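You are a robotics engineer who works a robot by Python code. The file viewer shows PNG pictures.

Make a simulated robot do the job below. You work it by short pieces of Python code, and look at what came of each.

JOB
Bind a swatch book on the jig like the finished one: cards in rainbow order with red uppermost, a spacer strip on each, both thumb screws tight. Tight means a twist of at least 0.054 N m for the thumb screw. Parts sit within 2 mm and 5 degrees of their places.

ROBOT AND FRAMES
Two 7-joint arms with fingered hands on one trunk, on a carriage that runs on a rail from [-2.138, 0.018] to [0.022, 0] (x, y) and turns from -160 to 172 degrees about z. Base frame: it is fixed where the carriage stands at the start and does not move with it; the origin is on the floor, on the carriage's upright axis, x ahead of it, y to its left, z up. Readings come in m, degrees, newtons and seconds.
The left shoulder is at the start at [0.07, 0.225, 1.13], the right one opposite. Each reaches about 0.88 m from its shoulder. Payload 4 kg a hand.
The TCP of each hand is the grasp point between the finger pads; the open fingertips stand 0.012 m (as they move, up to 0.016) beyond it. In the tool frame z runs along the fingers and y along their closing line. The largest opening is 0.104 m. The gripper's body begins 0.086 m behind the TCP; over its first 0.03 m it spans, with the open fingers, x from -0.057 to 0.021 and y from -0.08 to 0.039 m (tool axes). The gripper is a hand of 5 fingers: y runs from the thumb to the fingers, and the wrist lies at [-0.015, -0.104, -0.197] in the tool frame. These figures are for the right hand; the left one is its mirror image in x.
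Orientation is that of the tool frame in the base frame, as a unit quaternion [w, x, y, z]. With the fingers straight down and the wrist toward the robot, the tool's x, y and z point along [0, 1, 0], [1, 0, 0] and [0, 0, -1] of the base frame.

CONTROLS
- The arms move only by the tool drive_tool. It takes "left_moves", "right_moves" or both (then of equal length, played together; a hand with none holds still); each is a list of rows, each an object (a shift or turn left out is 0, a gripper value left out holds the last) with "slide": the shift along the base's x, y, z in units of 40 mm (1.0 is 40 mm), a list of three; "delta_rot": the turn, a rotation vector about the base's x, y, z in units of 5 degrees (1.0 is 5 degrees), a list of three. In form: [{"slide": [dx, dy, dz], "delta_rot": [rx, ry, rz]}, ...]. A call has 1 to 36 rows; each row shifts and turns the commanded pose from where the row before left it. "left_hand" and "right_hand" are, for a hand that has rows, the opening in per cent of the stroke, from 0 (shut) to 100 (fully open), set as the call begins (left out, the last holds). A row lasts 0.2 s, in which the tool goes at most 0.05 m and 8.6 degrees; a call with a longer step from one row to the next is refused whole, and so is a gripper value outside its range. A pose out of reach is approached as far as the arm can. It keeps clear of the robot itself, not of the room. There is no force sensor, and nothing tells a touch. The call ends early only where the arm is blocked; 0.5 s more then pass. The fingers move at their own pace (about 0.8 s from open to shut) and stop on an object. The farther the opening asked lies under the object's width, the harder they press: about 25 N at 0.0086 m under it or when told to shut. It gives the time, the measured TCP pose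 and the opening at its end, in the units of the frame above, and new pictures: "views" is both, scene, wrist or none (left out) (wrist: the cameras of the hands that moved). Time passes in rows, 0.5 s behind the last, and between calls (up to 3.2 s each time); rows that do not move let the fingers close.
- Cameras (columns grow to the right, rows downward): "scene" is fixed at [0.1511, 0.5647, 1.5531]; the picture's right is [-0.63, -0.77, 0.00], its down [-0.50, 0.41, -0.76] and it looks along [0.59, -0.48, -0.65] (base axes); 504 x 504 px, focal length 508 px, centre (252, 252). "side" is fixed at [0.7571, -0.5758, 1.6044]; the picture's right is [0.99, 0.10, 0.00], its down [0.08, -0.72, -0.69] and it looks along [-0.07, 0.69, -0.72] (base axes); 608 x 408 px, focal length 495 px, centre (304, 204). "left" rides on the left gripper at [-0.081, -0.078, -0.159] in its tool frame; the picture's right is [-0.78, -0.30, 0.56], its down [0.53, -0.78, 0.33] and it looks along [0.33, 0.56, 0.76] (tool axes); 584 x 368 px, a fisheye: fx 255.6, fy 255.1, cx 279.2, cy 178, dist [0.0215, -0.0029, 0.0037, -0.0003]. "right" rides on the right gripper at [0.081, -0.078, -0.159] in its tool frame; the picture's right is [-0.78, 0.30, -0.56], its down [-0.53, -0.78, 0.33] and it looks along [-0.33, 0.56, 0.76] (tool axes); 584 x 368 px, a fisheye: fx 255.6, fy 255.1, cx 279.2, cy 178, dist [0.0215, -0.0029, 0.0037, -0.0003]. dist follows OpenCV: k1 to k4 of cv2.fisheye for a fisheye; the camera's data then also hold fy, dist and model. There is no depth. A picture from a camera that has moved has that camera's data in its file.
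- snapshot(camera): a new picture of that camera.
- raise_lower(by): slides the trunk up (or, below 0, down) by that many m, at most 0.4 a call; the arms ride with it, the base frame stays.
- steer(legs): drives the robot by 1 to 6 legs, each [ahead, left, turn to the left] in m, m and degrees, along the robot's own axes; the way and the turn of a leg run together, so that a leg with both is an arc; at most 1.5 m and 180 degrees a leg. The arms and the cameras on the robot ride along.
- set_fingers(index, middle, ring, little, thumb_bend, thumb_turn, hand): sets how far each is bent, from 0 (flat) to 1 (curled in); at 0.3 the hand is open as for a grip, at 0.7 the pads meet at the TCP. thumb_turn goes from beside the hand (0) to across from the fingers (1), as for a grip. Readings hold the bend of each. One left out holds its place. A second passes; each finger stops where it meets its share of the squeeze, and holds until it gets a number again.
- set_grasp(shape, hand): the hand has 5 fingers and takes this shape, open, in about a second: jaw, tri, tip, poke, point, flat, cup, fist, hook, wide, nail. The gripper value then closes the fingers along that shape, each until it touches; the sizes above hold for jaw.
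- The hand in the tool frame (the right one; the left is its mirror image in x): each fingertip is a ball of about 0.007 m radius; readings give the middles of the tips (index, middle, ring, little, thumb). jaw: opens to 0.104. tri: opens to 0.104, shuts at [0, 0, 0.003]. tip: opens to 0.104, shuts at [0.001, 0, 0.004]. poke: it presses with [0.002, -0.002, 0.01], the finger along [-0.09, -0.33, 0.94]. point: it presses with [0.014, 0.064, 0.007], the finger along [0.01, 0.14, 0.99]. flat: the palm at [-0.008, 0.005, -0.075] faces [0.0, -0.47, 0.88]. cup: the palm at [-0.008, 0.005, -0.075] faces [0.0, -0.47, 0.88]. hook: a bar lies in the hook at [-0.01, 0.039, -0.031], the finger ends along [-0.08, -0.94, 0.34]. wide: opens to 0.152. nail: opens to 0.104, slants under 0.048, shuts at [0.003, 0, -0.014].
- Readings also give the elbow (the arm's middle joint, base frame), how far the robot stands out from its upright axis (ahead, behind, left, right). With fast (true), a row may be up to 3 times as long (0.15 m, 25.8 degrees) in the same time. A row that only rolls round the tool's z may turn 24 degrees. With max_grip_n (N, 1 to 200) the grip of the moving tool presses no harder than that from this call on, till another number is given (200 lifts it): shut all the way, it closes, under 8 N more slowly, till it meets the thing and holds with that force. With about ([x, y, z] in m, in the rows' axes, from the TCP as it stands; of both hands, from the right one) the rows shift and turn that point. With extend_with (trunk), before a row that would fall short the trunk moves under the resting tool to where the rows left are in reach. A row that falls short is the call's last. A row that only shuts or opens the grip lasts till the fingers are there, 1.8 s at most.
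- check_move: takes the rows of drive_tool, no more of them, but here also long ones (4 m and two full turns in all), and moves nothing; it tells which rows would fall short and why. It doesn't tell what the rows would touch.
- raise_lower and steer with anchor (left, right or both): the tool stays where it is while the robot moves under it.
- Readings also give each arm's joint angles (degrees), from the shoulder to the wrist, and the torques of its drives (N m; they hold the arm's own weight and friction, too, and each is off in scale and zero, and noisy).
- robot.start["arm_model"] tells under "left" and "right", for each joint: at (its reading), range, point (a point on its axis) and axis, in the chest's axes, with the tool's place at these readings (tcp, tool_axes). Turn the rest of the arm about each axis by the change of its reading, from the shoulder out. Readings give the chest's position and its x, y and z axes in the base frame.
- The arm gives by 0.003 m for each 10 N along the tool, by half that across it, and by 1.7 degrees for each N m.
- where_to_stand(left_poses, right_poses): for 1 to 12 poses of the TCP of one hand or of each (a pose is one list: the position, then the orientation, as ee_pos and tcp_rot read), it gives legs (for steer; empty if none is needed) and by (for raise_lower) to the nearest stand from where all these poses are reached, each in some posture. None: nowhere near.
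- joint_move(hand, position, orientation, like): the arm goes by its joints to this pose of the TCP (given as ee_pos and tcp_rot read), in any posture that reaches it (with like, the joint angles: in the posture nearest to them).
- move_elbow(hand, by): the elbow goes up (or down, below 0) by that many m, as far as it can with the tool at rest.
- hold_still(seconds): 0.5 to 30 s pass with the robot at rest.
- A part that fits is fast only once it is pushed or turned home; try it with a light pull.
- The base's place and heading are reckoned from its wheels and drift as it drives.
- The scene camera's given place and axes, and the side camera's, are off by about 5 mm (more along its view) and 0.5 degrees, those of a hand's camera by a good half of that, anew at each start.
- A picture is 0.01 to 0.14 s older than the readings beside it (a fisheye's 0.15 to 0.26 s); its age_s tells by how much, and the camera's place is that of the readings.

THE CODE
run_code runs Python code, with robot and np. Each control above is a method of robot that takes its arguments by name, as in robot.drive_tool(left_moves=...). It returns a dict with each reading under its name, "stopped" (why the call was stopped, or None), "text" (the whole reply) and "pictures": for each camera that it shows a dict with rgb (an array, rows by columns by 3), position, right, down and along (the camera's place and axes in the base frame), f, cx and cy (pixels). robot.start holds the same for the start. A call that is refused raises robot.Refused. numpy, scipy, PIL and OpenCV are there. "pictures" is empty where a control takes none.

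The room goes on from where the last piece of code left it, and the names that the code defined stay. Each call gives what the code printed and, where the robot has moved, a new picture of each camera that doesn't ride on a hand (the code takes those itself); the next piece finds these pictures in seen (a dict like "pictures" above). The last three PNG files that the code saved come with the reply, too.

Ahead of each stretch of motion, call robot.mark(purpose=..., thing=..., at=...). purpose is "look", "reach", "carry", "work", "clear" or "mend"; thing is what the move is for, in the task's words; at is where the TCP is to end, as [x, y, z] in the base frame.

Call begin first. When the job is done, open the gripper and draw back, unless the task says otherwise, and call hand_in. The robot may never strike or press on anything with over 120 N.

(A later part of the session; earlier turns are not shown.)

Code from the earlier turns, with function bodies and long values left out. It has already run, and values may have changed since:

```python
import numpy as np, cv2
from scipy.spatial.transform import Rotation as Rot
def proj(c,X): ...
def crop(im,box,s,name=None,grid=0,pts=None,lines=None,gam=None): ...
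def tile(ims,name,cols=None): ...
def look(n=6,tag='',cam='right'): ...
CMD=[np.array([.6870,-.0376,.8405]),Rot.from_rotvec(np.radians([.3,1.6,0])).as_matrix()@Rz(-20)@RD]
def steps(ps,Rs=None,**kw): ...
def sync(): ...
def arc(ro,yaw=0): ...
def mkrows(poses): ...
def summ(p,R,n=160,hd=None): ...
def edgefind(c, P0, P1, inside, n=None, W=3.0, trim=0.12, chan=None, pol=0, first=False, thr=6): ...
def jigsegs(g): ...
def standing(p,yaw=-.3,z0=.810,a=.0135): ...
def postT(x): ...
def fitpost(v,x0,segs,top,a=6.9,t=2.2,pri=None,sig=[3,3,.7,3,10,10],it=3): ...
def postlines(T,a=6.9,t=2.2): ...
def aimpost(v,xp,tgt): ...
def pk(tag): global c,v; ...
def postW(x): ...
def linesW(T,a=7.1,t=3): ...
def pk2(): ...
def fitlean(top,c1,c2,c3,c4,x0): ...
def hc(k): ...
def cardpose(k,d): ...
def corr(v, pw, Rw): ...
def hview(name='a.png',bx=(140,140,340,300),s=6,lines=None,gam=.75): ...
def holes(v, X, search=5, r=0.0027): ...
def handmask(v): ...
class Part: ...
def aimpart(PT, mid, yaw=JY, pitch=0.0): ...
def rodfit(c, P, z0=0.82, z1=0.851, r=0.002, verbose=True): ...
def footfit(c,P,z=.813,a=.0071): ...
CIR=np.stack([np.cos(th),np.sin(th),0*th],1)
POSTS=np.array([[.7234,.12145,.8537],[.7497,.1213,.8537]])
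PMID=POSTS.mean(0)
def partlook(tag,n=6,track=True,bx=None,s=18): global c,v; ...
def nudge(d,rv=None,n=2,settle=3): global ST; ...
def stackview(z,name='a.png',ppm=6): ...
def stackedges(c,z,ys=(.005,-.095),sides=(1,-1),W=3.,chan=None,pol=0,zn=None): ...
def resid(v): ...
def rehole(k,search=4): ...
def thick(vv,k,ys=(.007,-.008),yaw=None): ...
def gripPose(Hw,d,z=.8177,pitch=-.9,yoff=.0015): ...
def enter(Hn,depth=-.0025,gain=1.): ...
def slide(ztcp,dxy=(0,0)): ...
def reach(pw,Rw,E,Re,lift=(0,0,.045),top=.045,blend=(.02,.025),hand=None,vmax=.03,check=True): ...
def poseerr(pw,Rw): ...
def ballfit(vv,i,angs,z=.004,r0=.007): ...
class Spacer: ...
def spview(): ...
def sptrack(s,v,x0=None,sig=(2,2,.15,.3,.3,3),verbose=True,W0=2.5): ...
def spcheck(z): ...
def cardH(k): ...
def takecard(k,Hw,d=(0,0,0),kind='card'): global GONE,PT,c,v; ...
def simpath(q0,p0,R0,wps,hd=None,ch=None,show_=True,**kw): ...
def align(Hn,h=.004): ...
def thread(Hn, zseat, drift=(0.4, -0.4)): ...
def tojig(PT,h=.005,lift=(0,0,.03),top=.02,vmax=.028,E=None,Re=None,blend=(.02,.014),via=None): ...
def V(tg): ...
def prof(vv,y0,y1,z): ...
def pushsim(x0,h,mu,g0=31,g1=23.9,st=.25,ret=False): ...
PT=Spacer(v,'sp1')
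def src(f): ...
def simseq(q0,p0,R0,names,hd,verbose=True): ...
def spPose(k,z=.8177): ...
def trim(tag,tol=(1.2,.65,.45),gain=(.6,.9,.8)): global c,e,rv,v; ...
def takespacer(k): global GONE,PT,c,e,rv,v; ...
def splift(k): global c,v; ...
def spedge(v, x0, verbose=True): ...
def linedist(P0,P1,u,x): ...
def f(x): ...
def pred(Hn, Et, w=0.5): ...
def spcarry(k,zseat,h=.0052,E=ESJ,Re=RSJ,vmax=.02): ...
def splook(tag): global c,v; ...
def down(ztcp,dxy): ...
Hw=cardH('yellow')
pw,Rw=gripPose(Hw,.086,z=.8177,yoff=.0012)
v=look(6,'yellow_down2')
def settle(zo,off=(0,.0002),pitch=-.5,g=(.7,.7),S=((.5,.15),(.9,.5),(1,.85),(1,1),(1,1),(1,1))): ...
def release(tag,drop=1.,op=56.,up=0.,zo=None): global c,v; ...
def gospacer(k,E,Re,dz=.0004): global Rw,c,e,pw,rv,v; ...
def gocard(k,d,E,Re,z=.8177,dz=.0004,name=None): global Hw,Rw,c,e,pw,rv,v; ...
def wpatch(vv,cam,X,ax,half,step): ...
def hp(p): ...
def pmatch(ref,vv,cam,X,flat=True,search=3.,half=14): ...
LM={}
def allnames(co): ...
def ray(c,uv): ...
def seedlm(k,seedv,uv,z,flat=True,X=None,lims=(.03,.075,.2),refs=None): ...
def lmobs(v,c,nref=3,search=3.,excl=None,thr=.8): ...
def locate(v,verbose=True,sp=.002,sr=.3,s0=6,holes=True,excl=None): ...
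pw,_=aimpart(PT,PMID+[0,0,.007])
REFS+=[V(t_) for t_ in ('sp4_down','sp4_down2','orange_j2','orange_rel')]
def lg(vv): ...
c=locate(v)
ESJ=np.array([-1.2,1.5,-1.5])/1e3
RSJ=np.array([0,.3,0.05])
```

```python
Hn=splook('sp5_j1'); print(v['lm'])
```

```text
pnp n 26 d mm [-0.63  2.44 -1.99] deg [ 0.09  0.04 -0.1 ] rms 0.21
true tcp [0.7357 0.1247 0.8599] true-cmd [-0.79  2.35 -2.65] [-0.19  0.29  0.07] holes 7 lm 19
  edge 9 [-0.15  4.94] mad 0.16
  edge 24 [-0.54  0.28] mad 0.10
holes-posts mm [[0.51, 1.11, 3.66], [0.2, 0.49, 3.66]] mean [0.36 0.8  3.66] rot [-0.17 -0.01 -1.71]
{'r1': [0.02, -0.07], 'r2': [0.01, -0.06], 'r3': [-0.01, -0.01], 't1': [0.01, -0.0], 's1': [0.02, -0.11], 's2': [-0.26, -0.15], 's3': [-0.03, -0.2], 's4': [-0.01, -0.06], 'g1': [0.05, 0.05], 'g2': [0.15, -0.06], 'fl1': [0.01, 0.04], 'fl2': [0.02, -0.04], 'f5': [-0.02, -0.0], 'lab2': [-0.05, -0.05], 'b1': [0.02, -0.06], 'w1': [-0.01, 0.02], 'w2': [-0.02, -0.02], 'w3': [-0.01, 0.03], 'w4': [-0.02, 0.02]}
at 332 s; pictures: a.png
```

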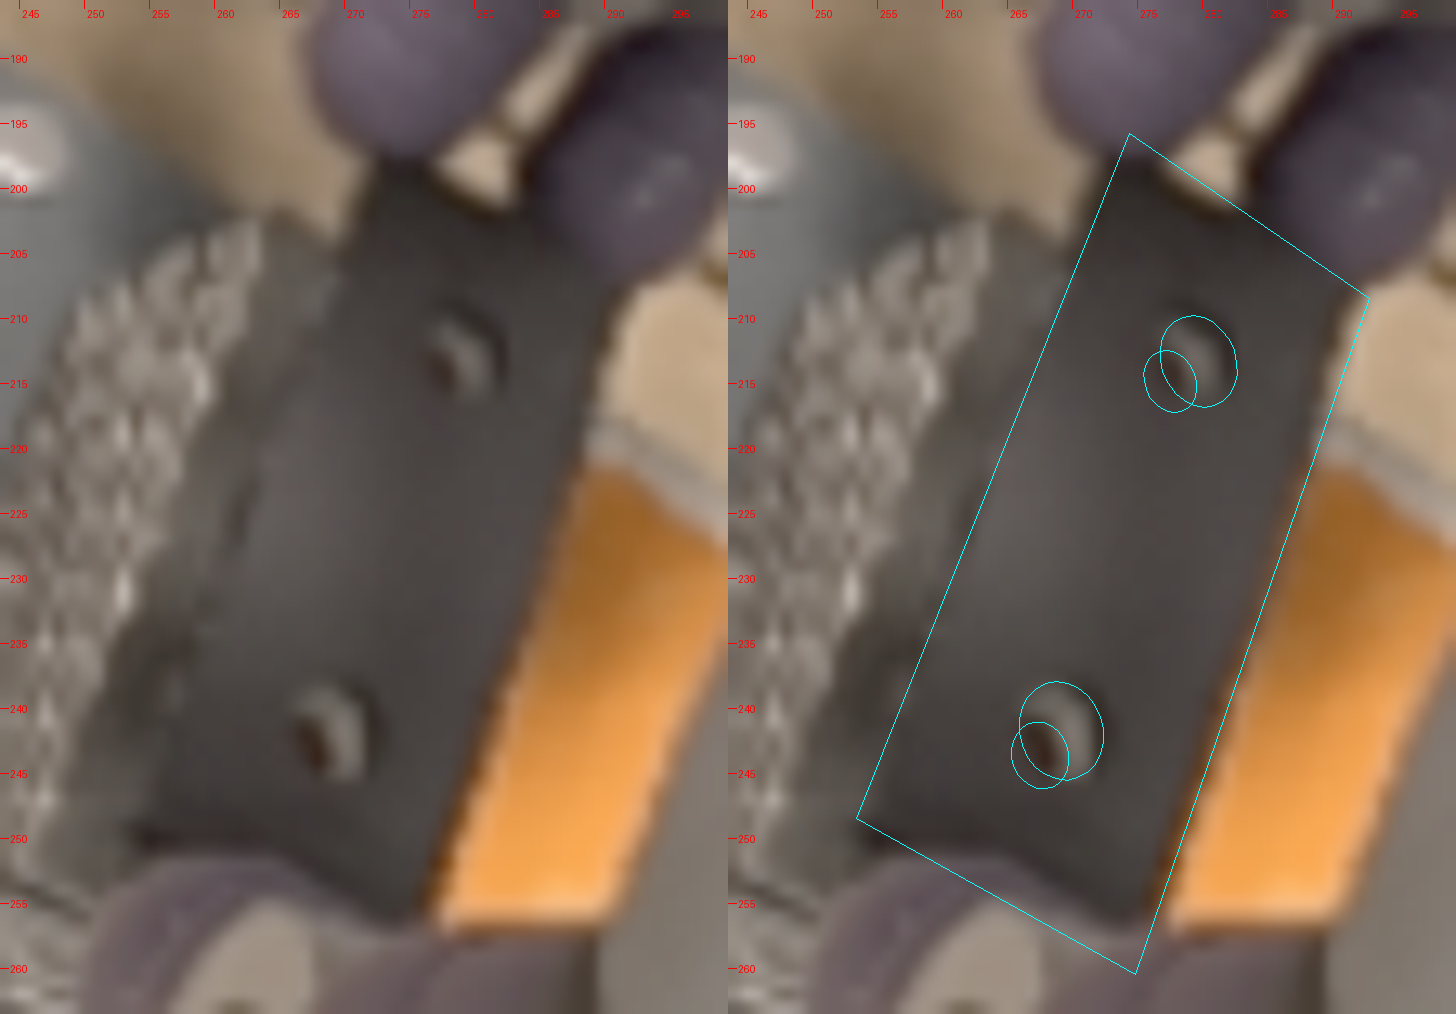

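```python
PT.x[0]=-.5; PT.x[5]=.35
def splook(tag):
    global v,c
    v=look(8,tag); c=locate(v); o=spedge(v,PT.x); x=PT.x.copy()
    if abs(o[1][0]-x[0])<1.3: x[0]=o[1][0]; x[5]=o[1][1]; PT.x=x
    else: print('EDGE MOVED')
    Hn=v['ptrue']+PT.holes()@v['Rtrue'].T; R,t=PT.pose(); Rw_=v['Rtrue']@R
    print('holes-posts mm',((Hn-POSTS)*1000).round(2).tolist(),'mean',((Hn-POSTS).mean(0)*1000).round(2),'rot',np.degrees(Rot.from_matrix(Rw_).as_rotvec()).round(2))
    im=np.clip(v['f32'],0,255).astype(np.uint8); bx=(244,186,300,264)
    tile([crop(im,bx,13,grid=5,gam=.6),crop(im,bx,13,grid=5,gam=.6,lines=PT.lines(v)+[proj(c,P+CIR*.002) for P in POSTS])],'a.png')
    return Hn
p=CMD[0]+[-.0004,-.0003,0]; r=steps([p+[0,0,-.0062*s] for s in (.15,.4,.68,1,1,1)])
Hn=splook('sp5_in')
```

```text
t 333.3 stopped None tcp [0.7346, 0.1231, 0.8544] rotv [-0.16 -1.13  0.08] w 0.0447 tri
  q [39.0, 124.1, -58.1, 116.0, -113.1, 60.7, -90.3] elbow [0.5078, -0.1673, 1.1689] chest [0.0214, 0.0006, 1.0235] base [0.0221, -0.0005, 74.9]
  bend [0.53, 0.53, 0.99, 1.0, 0.51, 1.0] tips [[0.0095, 0.0306, 0.0044], [-0.0089, 0.0288, 0.0038], [-0.0259, -0.007, -0.0616], [-0.0369, -0.0068, -0.0672], [-0.0006, -0.0311, 0.0031]]
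  tq [-1.11, 7.66, 9.12, -1.05, -0.79, 0.12, 0.02]
err [-1.5  1.  -1.9]
pnp n 26 d mm [ 0.21  1.1  -1.74] deg [0.06 0.09 0.07] rms 0.23
true tcp [0.7349 0.124  0.8542] true-cmd [-1.1   1.89 -2.17] [0.2  0.03 0.16] holes 7 lm 19
  edge 24 [-0.29  1.53] mad 2.48
  edge 24 [-0.42  0.2 ] mad 0.07
holes-posts mm [[-0.13, 0.0, -2.13], [-0.43, 0.19, -2.01]] mean [-0.28  0.1  -2.07] rot [ 0.2  -0.27  0.09]
at 333 s; pictures: scene, side, a.png
```

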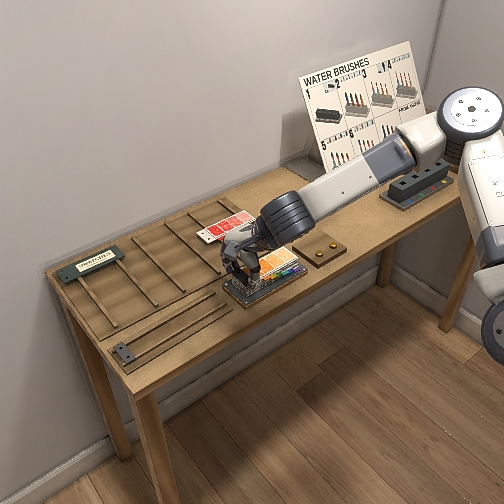

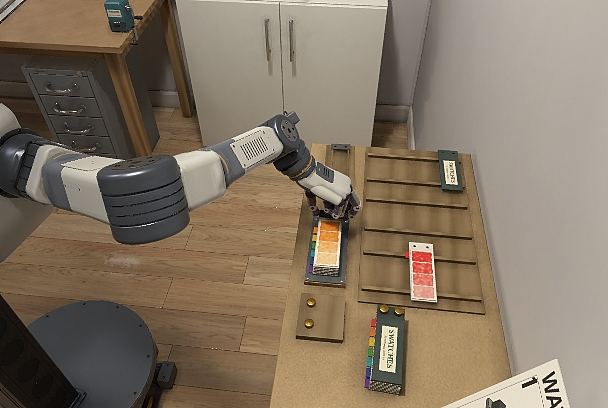

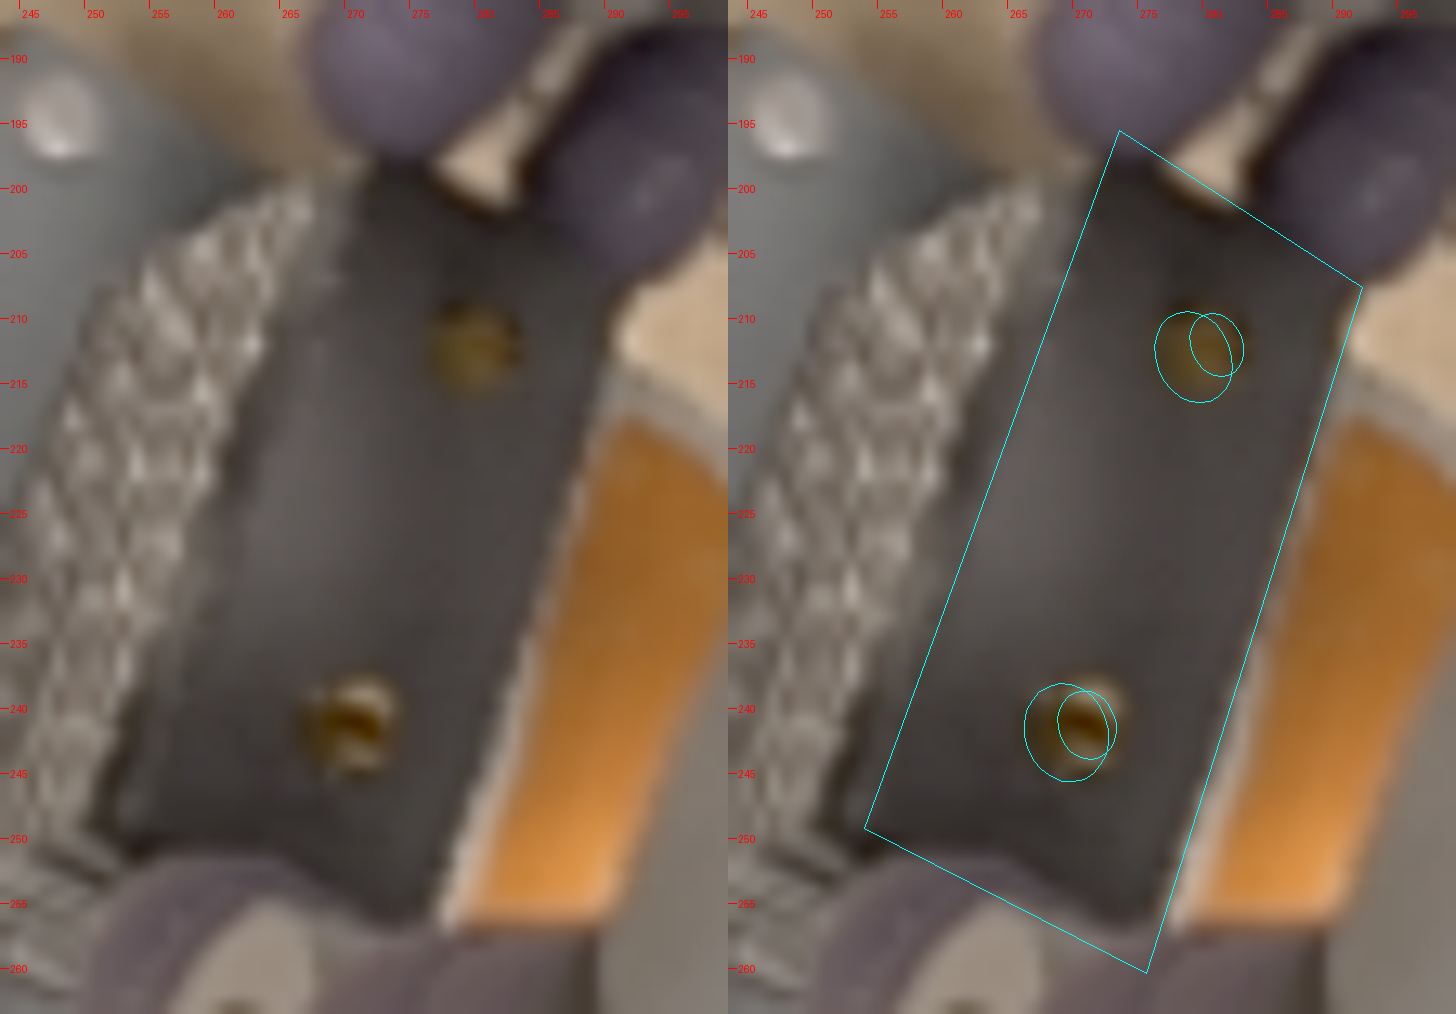

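```python
r=down(.8496,(.3,0))
Hn=splook('sp5_seat')
if abs(Hn[:,2].mean()-.847)<.0014:
    robot.mark(purpose='clear',thing='spacer strip',at=[float(x) for x in v['ptrue']])
    release('sp5_rel'); spcheck(.8464)
```

```text
t 334.8 stopped None tcp [0.7368, 0.1221, 0.851] rotv [-0.16 -1.13  0.  ] w 0.0408 tri
  q [38.8, 123.7, -58.6, 115.8, -113.7, 60.3, -89.9] elbow [0.5099, -0.1663, 1.1631] chest [0.0214, 0.0006, 1.0235] base [0.0221, -0.0005, 74.9]
  bend [0.54, 0.54, 0.98, 0.99, 0.53, 1.0] tips [[0.0086, 0.0267, 0.0039], [-0.0094, 0.0281, 0.0039], [-0.0245, -0.0058, -0.0603], [-0.0365, -0.0067, -0.0657], [-0.0001, -0.0301, 0.0033]]
  tq [-1.01, 8.67, 9.09, -1.01, -0.89, 0.17, 0.0]
err [ 0.4  0.  -0.8]
pnp n 26 d mm [ 0.56  1.24 -1.29] deg [ 0.02 -0.02  0.16] rms 0.19
true tcp [0.736  0.124  0.8493] true-cmd [-0.31  1.93 -2.5 ] [0.19 0.06 0.11] holes 7 lm 19
  edge 24 [-0.2   0.08] mad 0.15
  edge 24 [-1.48  0.39] mad 0.11
holes-posts mm [[0.96, -0.97, -7.01], [0.66, -0.89, -6.9]] mean [ 0.81 -0.93 -6.96] rot [ 0.19 -0.24 -0.15]
t 336.3 stopped None tcp [0.7368, 0.1221, 0.851] rotv [-0.16 -1.13  0.  ] w 0.059 tri
  q [38.8, 123.7, -58.6, 115.8, -113.7, 60.3, -89.9] elbow [0.5099, -0.1663, 1.1631] chest [0.0214, 0.0006, 1.0235] base [0.0221, -0.0005, 74.9]
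  bend [0.47, 0.48, 0.95, 0.96, 0.47, 1.0] tips [[0.0091, 0.0352, 0.0044], [-0.0076, 0.0362, 0.0041], [-0.0249, -0.007, -0.0563], [-0.0363, -0.0079, -0.0626], [0.0001, -0.0372, 0.0029]]
  tq [-0.14, 8.34, 9.33, -0.89, -0.9, 0.16, -0.05]
err [ 0.4  0.  -0.8]
pnp n 25 d mm [ 0.6   1.26 -1.32] deg [ 0.02 -0.03  0.15] rms 0.19
true tcp [0.7361 0.124  0.8493] true-cmd [-0.23  1.95 -2.5 ] [0.19 0.05 0.11] holes 6 lm 19
at 336 s; pictures: scene, side, a.png
```

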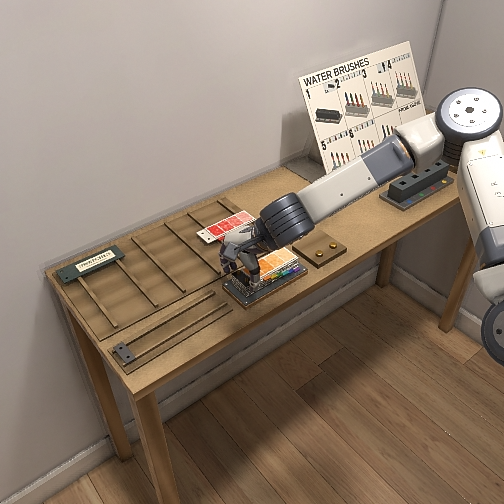

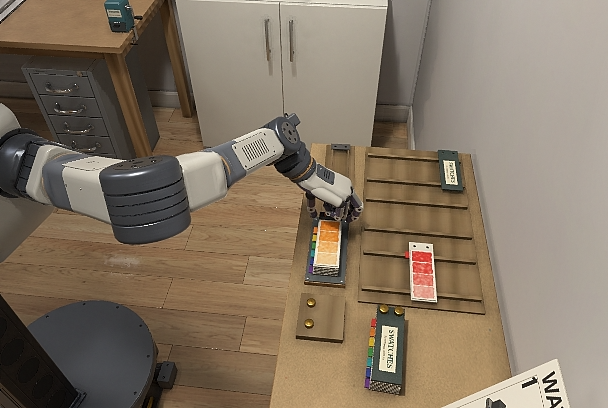

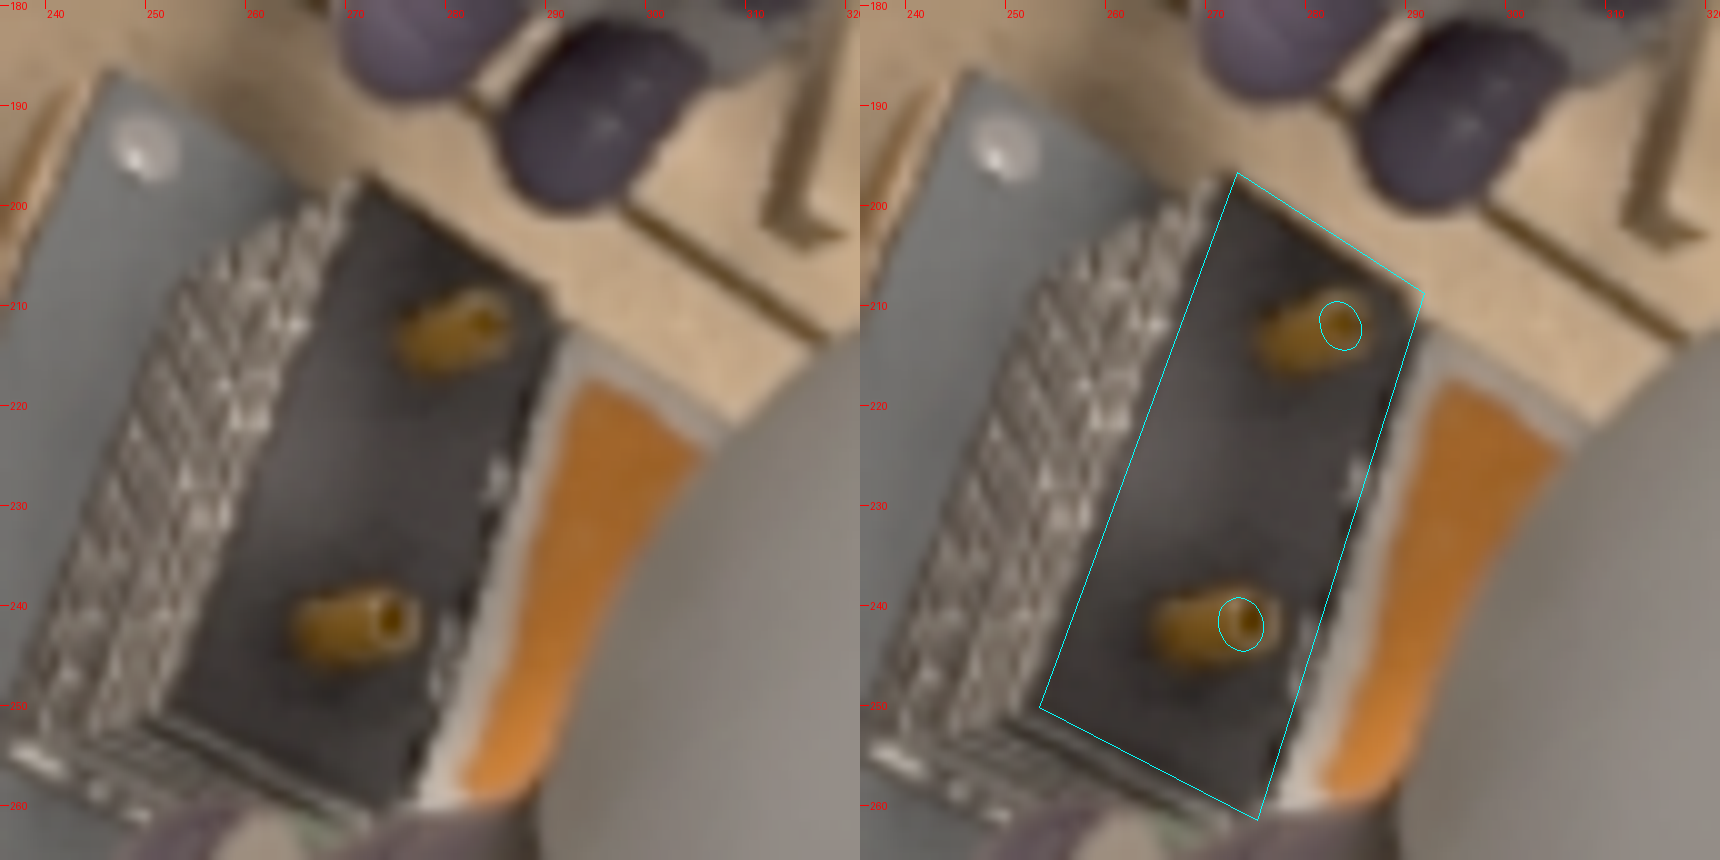

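```python
REFS+=[V(t_) for t_ in ('sp5_grip','sp5_j1','sp5_rel','green_down','green_down2')]
gocard('red',.062,(0.,2.0,-2.2),(.1,.2,0.),dz=.0003)
```

```text
margins [105.  21.  75.  28.  52.  54.  41.] end [  43.  112.  -72.   72.  -95.   42. -129.] maxstep 7.0 elbow [ 0.55 -0.14  1.11]
t 339.3 stopped None tcp [0.9213, 0.0204, 0.8201] rotv [-0.24 -1.05 -0.81] w 0.0591 tri
  q [43.7, 112.1, -72.1, 72.1, -96.7, 42.8, -128.3] elbow [0.5494, -0.1448, 1.1082] chest [0.022, -0.0007, 1.0252] base [0.0221, -0.0005, 74.9]
  bend [0.47, 0.48, 0.95, 0.96, 0.47, 1.0] tips [[0.0091, 0.0352, 0.0044], [-0.0076, 0.0362, 0.0041], [-0.0249, -0.007, -0.0563], [-0.0363, -0.0079, -0.0626], [0.0001, -0.0372, 0.0029]]
  tq [-1.16, 9.58, 8.76, -2.17, -0.55, -0.17, 0.04]
  rows 14 err mm [-1.7  1.9 -0.1] deg [-0.14  0.05  0.09]
pnp n 3 d mm [ 0.58  1.38 -1.78] deg [ 0.13  0.2  -0.24] rms 0.04
true tcp [0.9229 0.0213 0.8179] true-cmd [-0.08  2.76 -2.27] [-0.03  0.43 -0.08] holes 2 lm 1
pose err mm [-0.08  0.76  0.23] deg [-0.13  0.23 -0.08]
tips [[0.9603, 0.0284, 0.814], [0.961, 0.0117, 0.8143], [0.8878, 0.0207, 0.8146]]
{'red_a': [0.03, 0.0], 'red_b': [-0.03, 0.02]}
at 339 s; pictures: scene, side, a.png
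```

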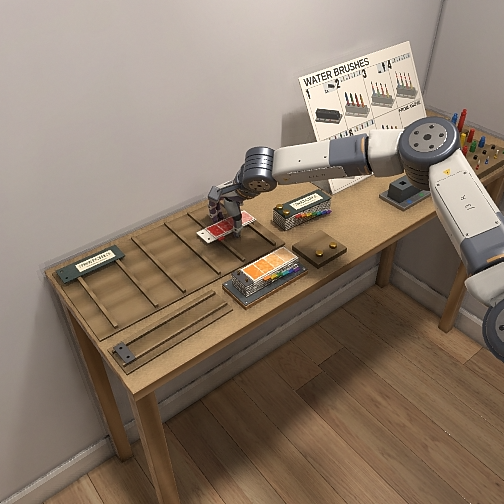

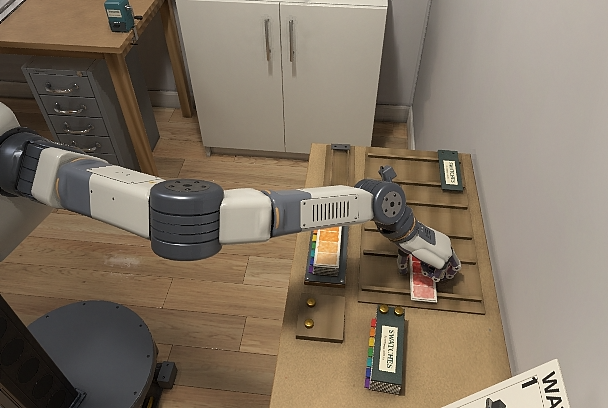

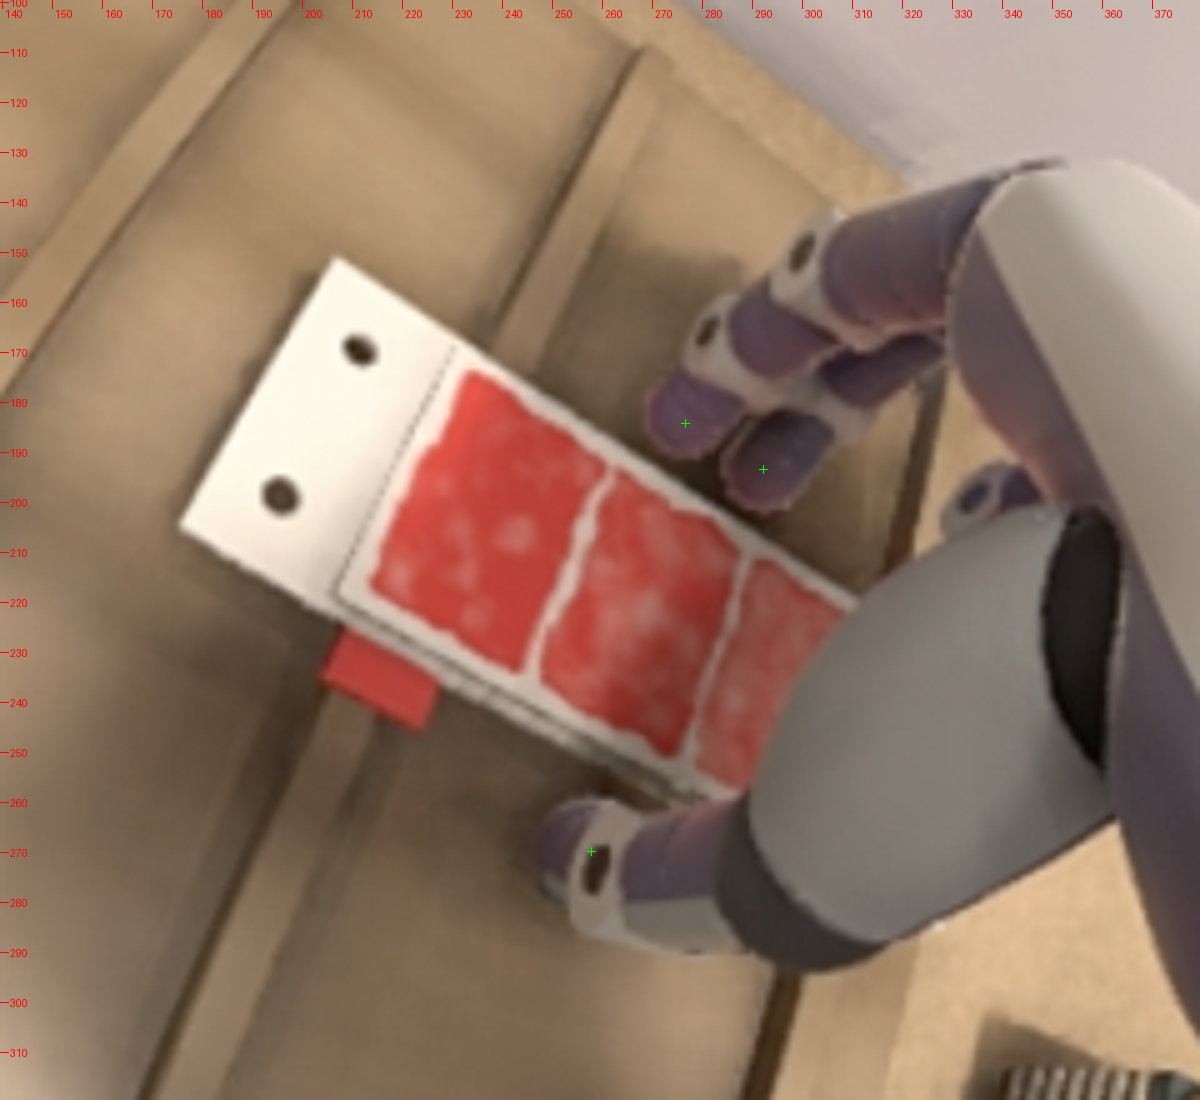

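```python
v=look(6,'red_down1'); c=locate(v); e,rv=poseerr(pw,Rw); resid(v); print(v['lm'])
```

```text
pnp n 3 d mm [ 0.56  1.38 -1.77] deg [ 0.13  0.2  -0.24] rms 0.04
true tcp [0.9229 0.0213 0.8179] true-cmd [-0.09  2.77 -2.25] [-0.03  0.43 -0.07] holes 2 lm 1
pose err mm [-0.09  0.77  0.25] deg [-0.13  0.23 -0.07]
{'red_a': [0.03, 0.0], 'red_b': [-0.03, 0.02]}
{'f5': [0.02, -0.08]}
at 339 s; pictures: none, as the robot has not moved
```

```python
takecard('red',Hw)
```

```text
t 340.9 stopped None tcp [0.9214, 0.0202, 0.82] rotv [-0.24 -1.05 -0.81] w 0.0435 tri
  q [43.6, 112.1, -72.1, 72.0, -96.6, 42.9, -128.3] elbow [0.5494, -0.1448, 1.1082] chest [0.0221, -0.0008, 1.0252] base [0.0221, -0.0005, 74.9]
  bend [0.53, 0.54, 0.99, 1.0, 0.53, 1.0] tips [[0.0098, 0.0288, 0.0042], [-0.0083, 0.0284, 0.0044], [-0.0255, -0.0067, -0.0622], [-0.0369, -0.0065, -0.0672], [0.0003, -0.0308, 0.003]]
  tq [-0.36, 11.05, 9.26, -1.76, -0.56, -0.13, -0.02]
err [-1.6  1.7 -0.2]
pnp n 1 d mm [-0.81  1.02 -1.18] deg [0.08 0.14 0.06] rms 0.01
true tcp [0.9223 0.0211 0.8186] true-cmd [-0.73  2.55 -1.62] [-0.08  0.38  0.2 ] holes 0 lm 1
track [-0.17 -0.   -0.14 -0.72  0.    0.28] sd [0.02 0.02 0.03 0.04 0.04 0.03] cc 0.996 holes(tool mm) [[61.11, -11.53, 1.81], [61.02, 14.47, 1.79]]
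tips [[0.9532, 0.0292, 0.8147], [0.9526, 0.0111, 0.8146], [0.8935, 0.0204, 0.8152]]
at 341 s; pictures: scene, side, a.png
```

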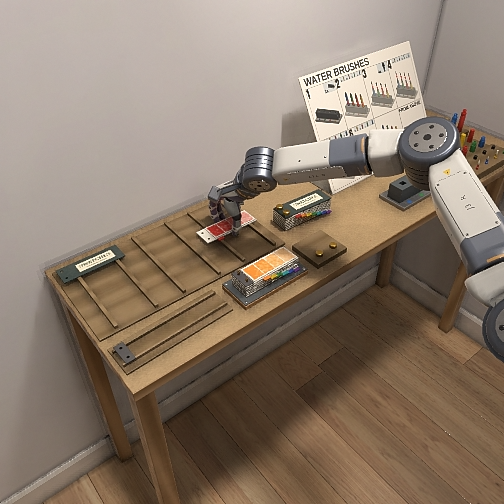

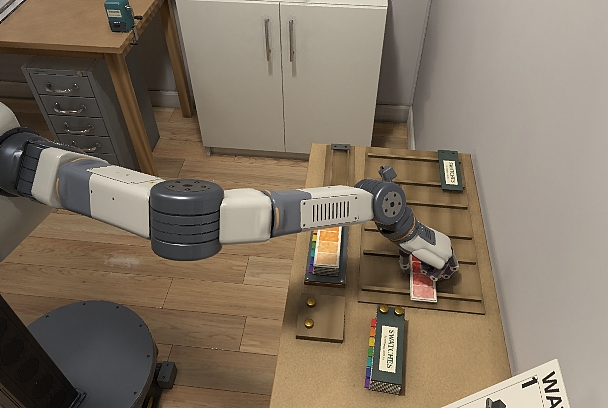

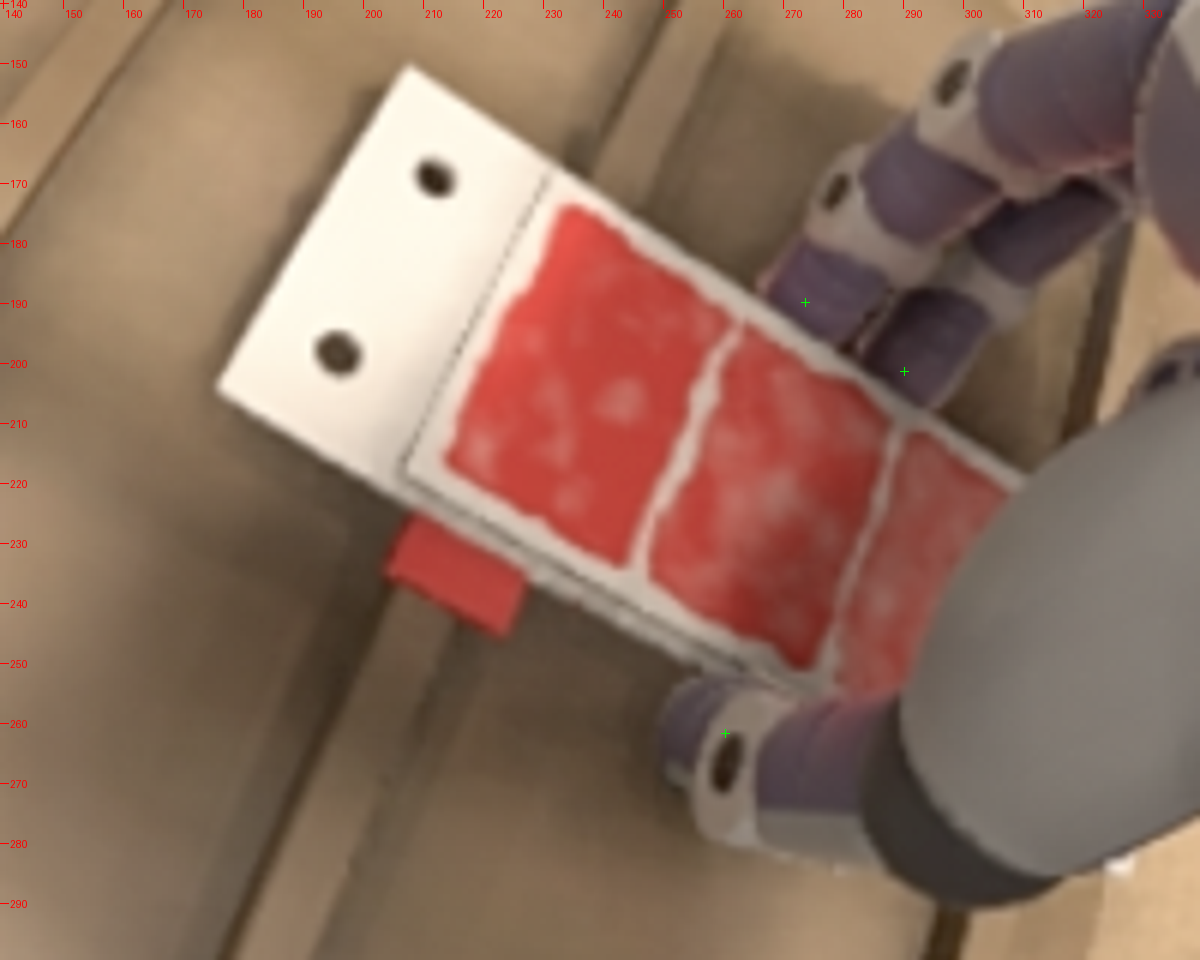

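```python
PT.track(v,x0=PT.x+[.05,.05,.1,.1,.2,.05])
EJ=np.array([-.7,1.5,-1.9])/1e3; RJ=np.array([0.15,.25,0.])
pw,_=aimpart(PT,PMID+[0,0,.0055]); robot.mark(purpose='carry',thing='red card',at=[float(pw[0]),float(pw[1]),.8518])
r=tojig(PT,h=.0055,lift=(0,0,.05),top=.016,vmax=.026)
Hn=partlook('red_j1')
```

```text
track [-0.14 -0.01 -0.16 -0.78  0.1   0.3 ] sd [0.02 0.02 0.02 0.04 0.04 0.03] cc 0.996 holes(tool mm) [[61.14, -11.53, 1.69], [61.04, 14.47, 1.65]]
margins [110.  13.  76.  26.  54.  61.  41.] end [  44.  133.  -68.  118. -110.   53.  -97.] elbow [ 0.47 -0.2   1.19] min elbow z 1.11
t 343.8 stopped None tcp [0.7349, 0.0592, 0.8617] rotv [-0.16 -0.16  0.  ] w 0.0433 tri
  q [43.4, 133.4, -67.3, 117.7, -109.6, 52.5, -97.1] elbow [0.4719, -0.1992, 1.1872] chest [0.0217, 0.0001, 1.0242] base [0.0221, -0.0005, 74.9]
  bend [0.53, 0.54, 1.0, 1.0, 0.53, 1.0] tips [[0.0098, 0.0288, 0.0042], [-0.0083, 0.0284, 0.0044], [-0.0252, -0.0062, -0.0632], [-0.0366, -0.0076, -0.0679], [0.0003, -0.0308, 0.003]]
  tq [-3.35, 6.54, 8.64, -1.99, -0.7, 0.1, -0.01]
  rows 14 err mm [-0.8  0.4 -1.3] deg [ 0.22 -0.02  0.06]
pnp n 22 d mm [ 0.11  2.   -1.9 ] deg [ 0.07 -0.   -0.02] rms 0.12
true tcp [0.7346 0.0607 0.8611] true-cmd [-1.13  1.92 -1.89] [0.33 0.1  0.11] holes 2 lm 20
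track [-0.1  -0.   -0.15 -0.93  0.14  0.5 ] sd [0.02 0.02 0.02 0.04 0.04 0.03] cc 0.994 holes(tool mm) [[61.22, -11.3, 1.69], [61.03, 14.7, 1.57]]
holes-posts mm [[-0.16, 0.48, 5.67], [-0.46, 0.46, 5.81]] mean [-0.31  0.47  5.74] rot [ 0.22 -0.3  -0.38]
at 344 s; pictures: scene, side, a.png
```

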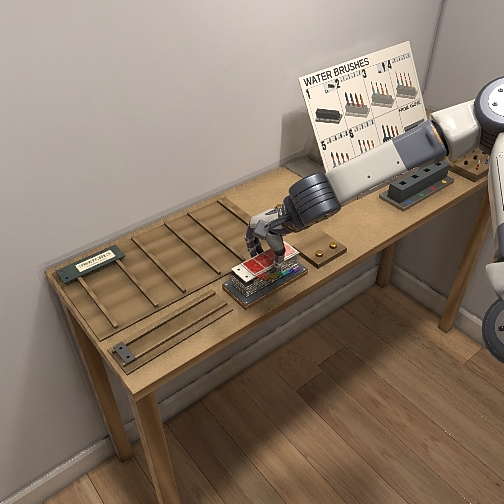

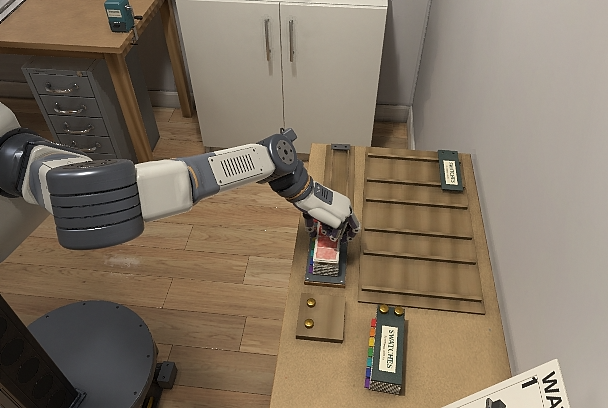

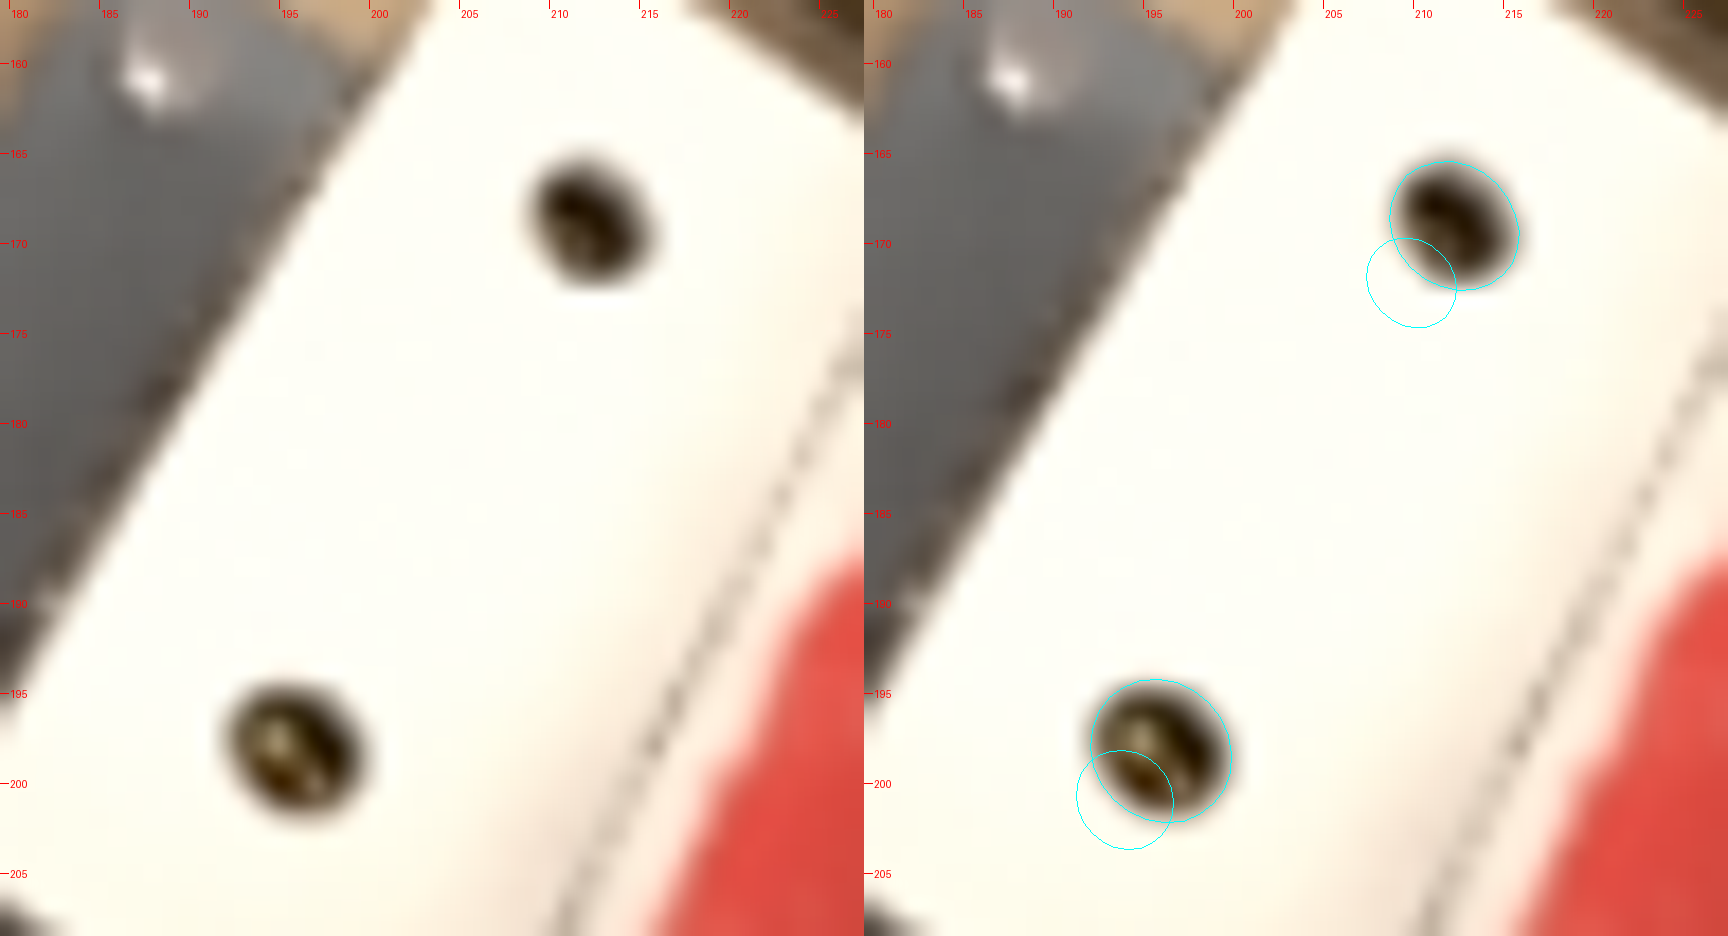

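```python
p=CMD[0]+[.0001,-.0002,0]; r=steps([p+[0,0,-.0094*s] for s in (.15,.38,.6,.82,1,1,1)])
Hn=partlook('red_seat',s=12,bx=(168,142,240,222))
```

```text
t 345.3 stopped None tcp [0.7351, 0.0585, 0.8522] rotv [-0.16 -0.16  0.16] w 0.0433 tri
  q [43.3, 132.5, -68.4, 117.5, -111.1, 51.8, -96.0] elbow [0.4747, -0.196, 1.1849] chest [0.0217, 0.0002, 1.0242] base [0.0221, -0.0005, 74.9]
  bend [0.53, 0.54, 1.0, 1.0, 0.53, 1.0] tips [[0.0098, 0.0288, 0.0042], [-0.0083, 0.0284, 0.0044], [-0.0252, -0.0062, -0.0632], [-0.0366, -0.0076, -0.0679], [0.0003, -0.0308, 0.003]]
  tq [-3.08, 7.51, 8.68, -1.11, -0.85, 0.07, 0.04]
err [-0.7 -0.1 -1.4]
pnp n 23 d mm [ 1.01  0.87 -1.8 ] deg [0.09 0.07 0.02] rms 0.16
true tcp [0.7358 0.0605 0.8516] true-cmd [ 0.01  1.92 -1.99] [0.34 0.16 0.17] holes 2 lm 21
track [-0.13 -0.   -0.13 -0.94  0.27  0.49] sd [0.02 0.02 0.03 0.04 0.04 0.03] cc 0.995 holes(tool mm) [[61.18, -11.31, 1.58], [60.99, 14.69, 1.46]]
holes-posts mm [[0.99, 0.22, -3.69], [0.69, 0.23, -3.57]] mean [ 0.84  0.23 -3.63] rot [ 0.36 -0.25 -0.3 ]
at 346 s; pictures: scene, side, a.png
```

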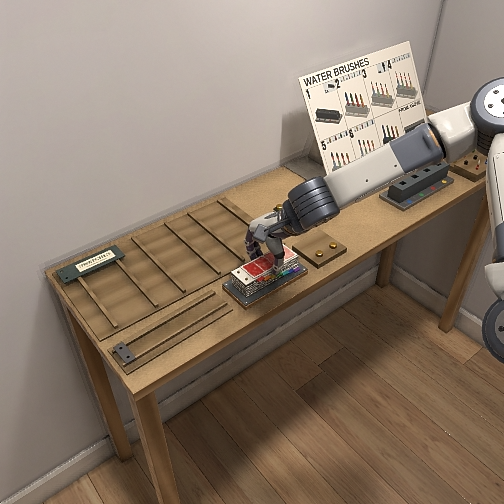

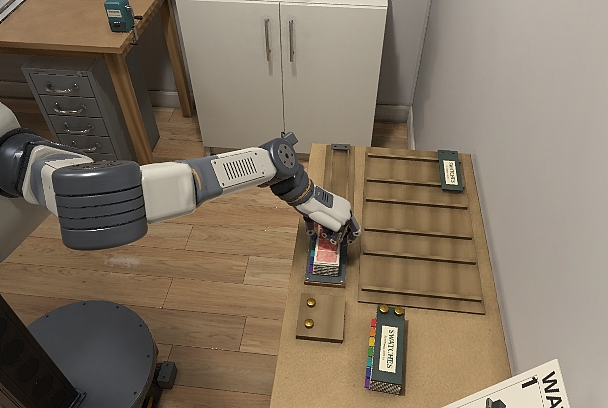

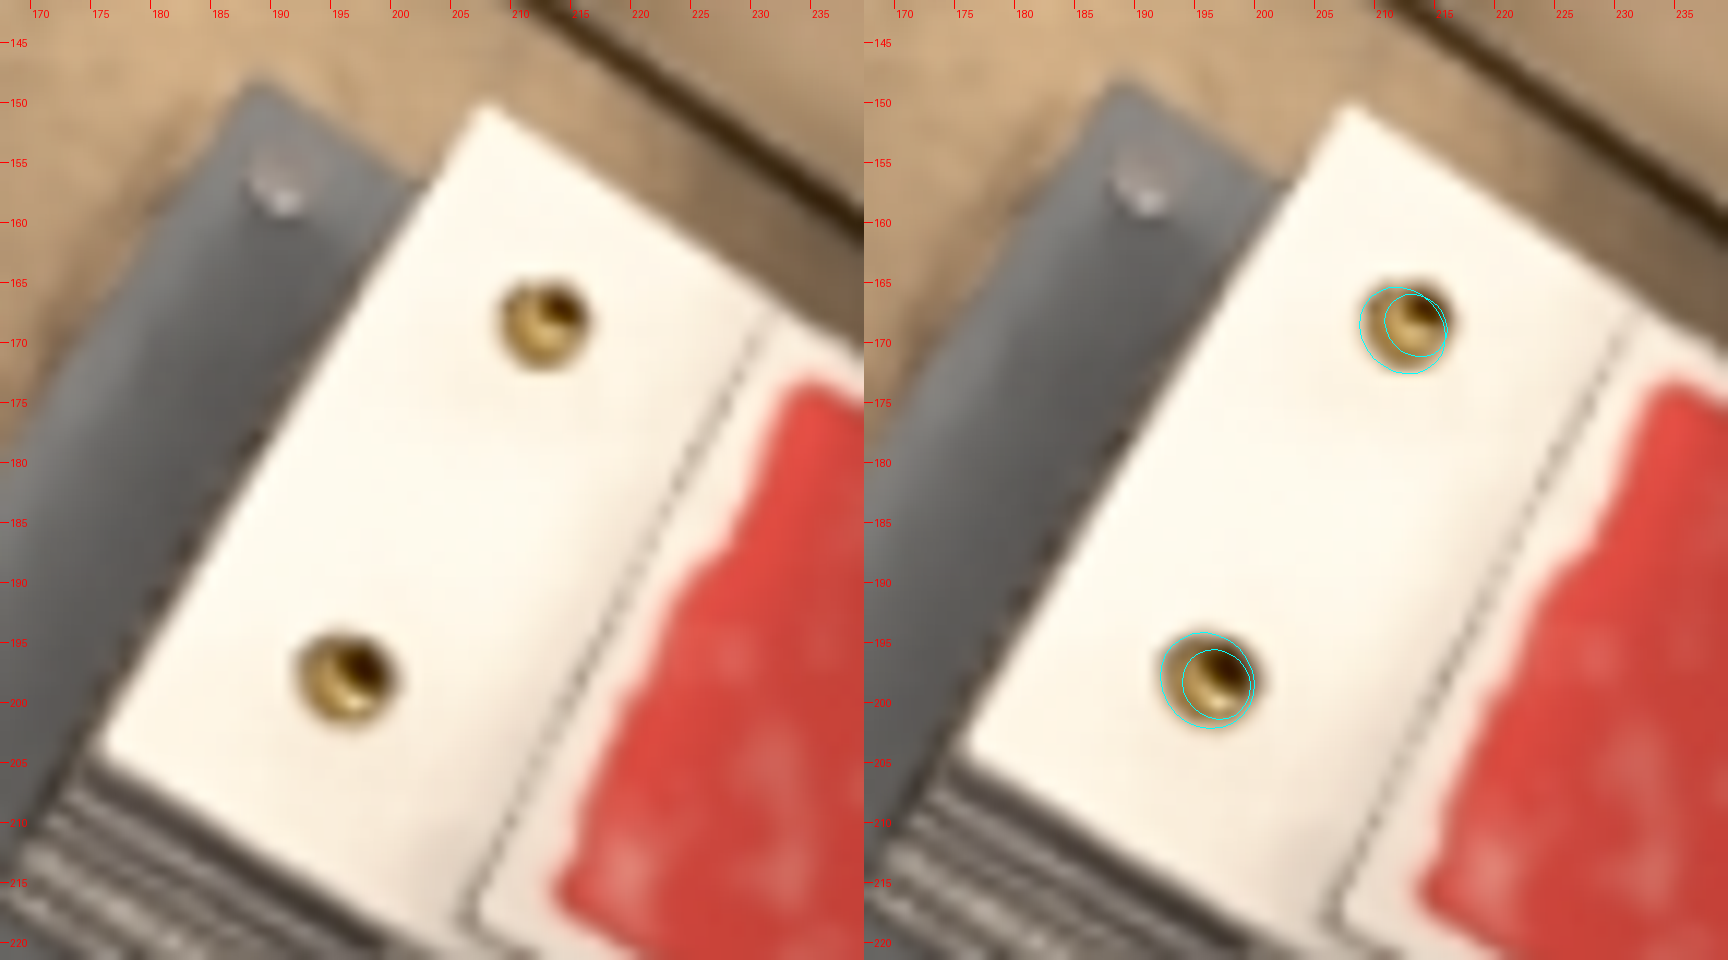

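```python
robot.mark(purpose='clear',thing='red card',at=[float(x) for x in v['ptrue']])
release('red_rel',zo=.8493); im=stackview(.8493)
```

```text
t 347.1 stopped None tcp [0.735, 0.0584, 0.8522] rotv [-0.24 -0.08  0.16] w 0.0593 tri
  q [43.3, 132.5, -68.4, 117.5, -111.1, 51.9, -96.0] elbow [0.4747, -0.196, 1.1849] chest [0.0217, 0.0002, 1.0242] base [0.0221, -0.0005, 74.9]
  bend [0.48, 0.48, 0.95, 0.96, 0.46, 1.0] tips [[0.0089, 0.0363, 0.0044], [-0.0079, 0.0369, 0.004], [-0.0248, -0.0068, -0.0557], [-0.0355, -0.0083, -0.0619], [-0.0012, -0.037, 0.003]]
  tq [-2.94, 7.32, 8.71, -1.13, -0.72, 0.17, -0.02]
err [-0.8 -0.2 -1.4]
pnp n 22 d mm [ 0.97  1.   -1.92] deg [0.09 0.08 0.02] rms 0.19
true tcp [0.7358 0.0605 0.8516] true-cmd [-0.06  1.9  -2.  ] [0.33 0.16 0.16] holes 2 lm 20
cc 0.99 origin-posts [ -0.19   0.61 848.78] mid-ref [  0.12   0.61 848.56] rot [0.21 0.3  0.3 ]
at 347 s; pictures: scene, side, a.png
```

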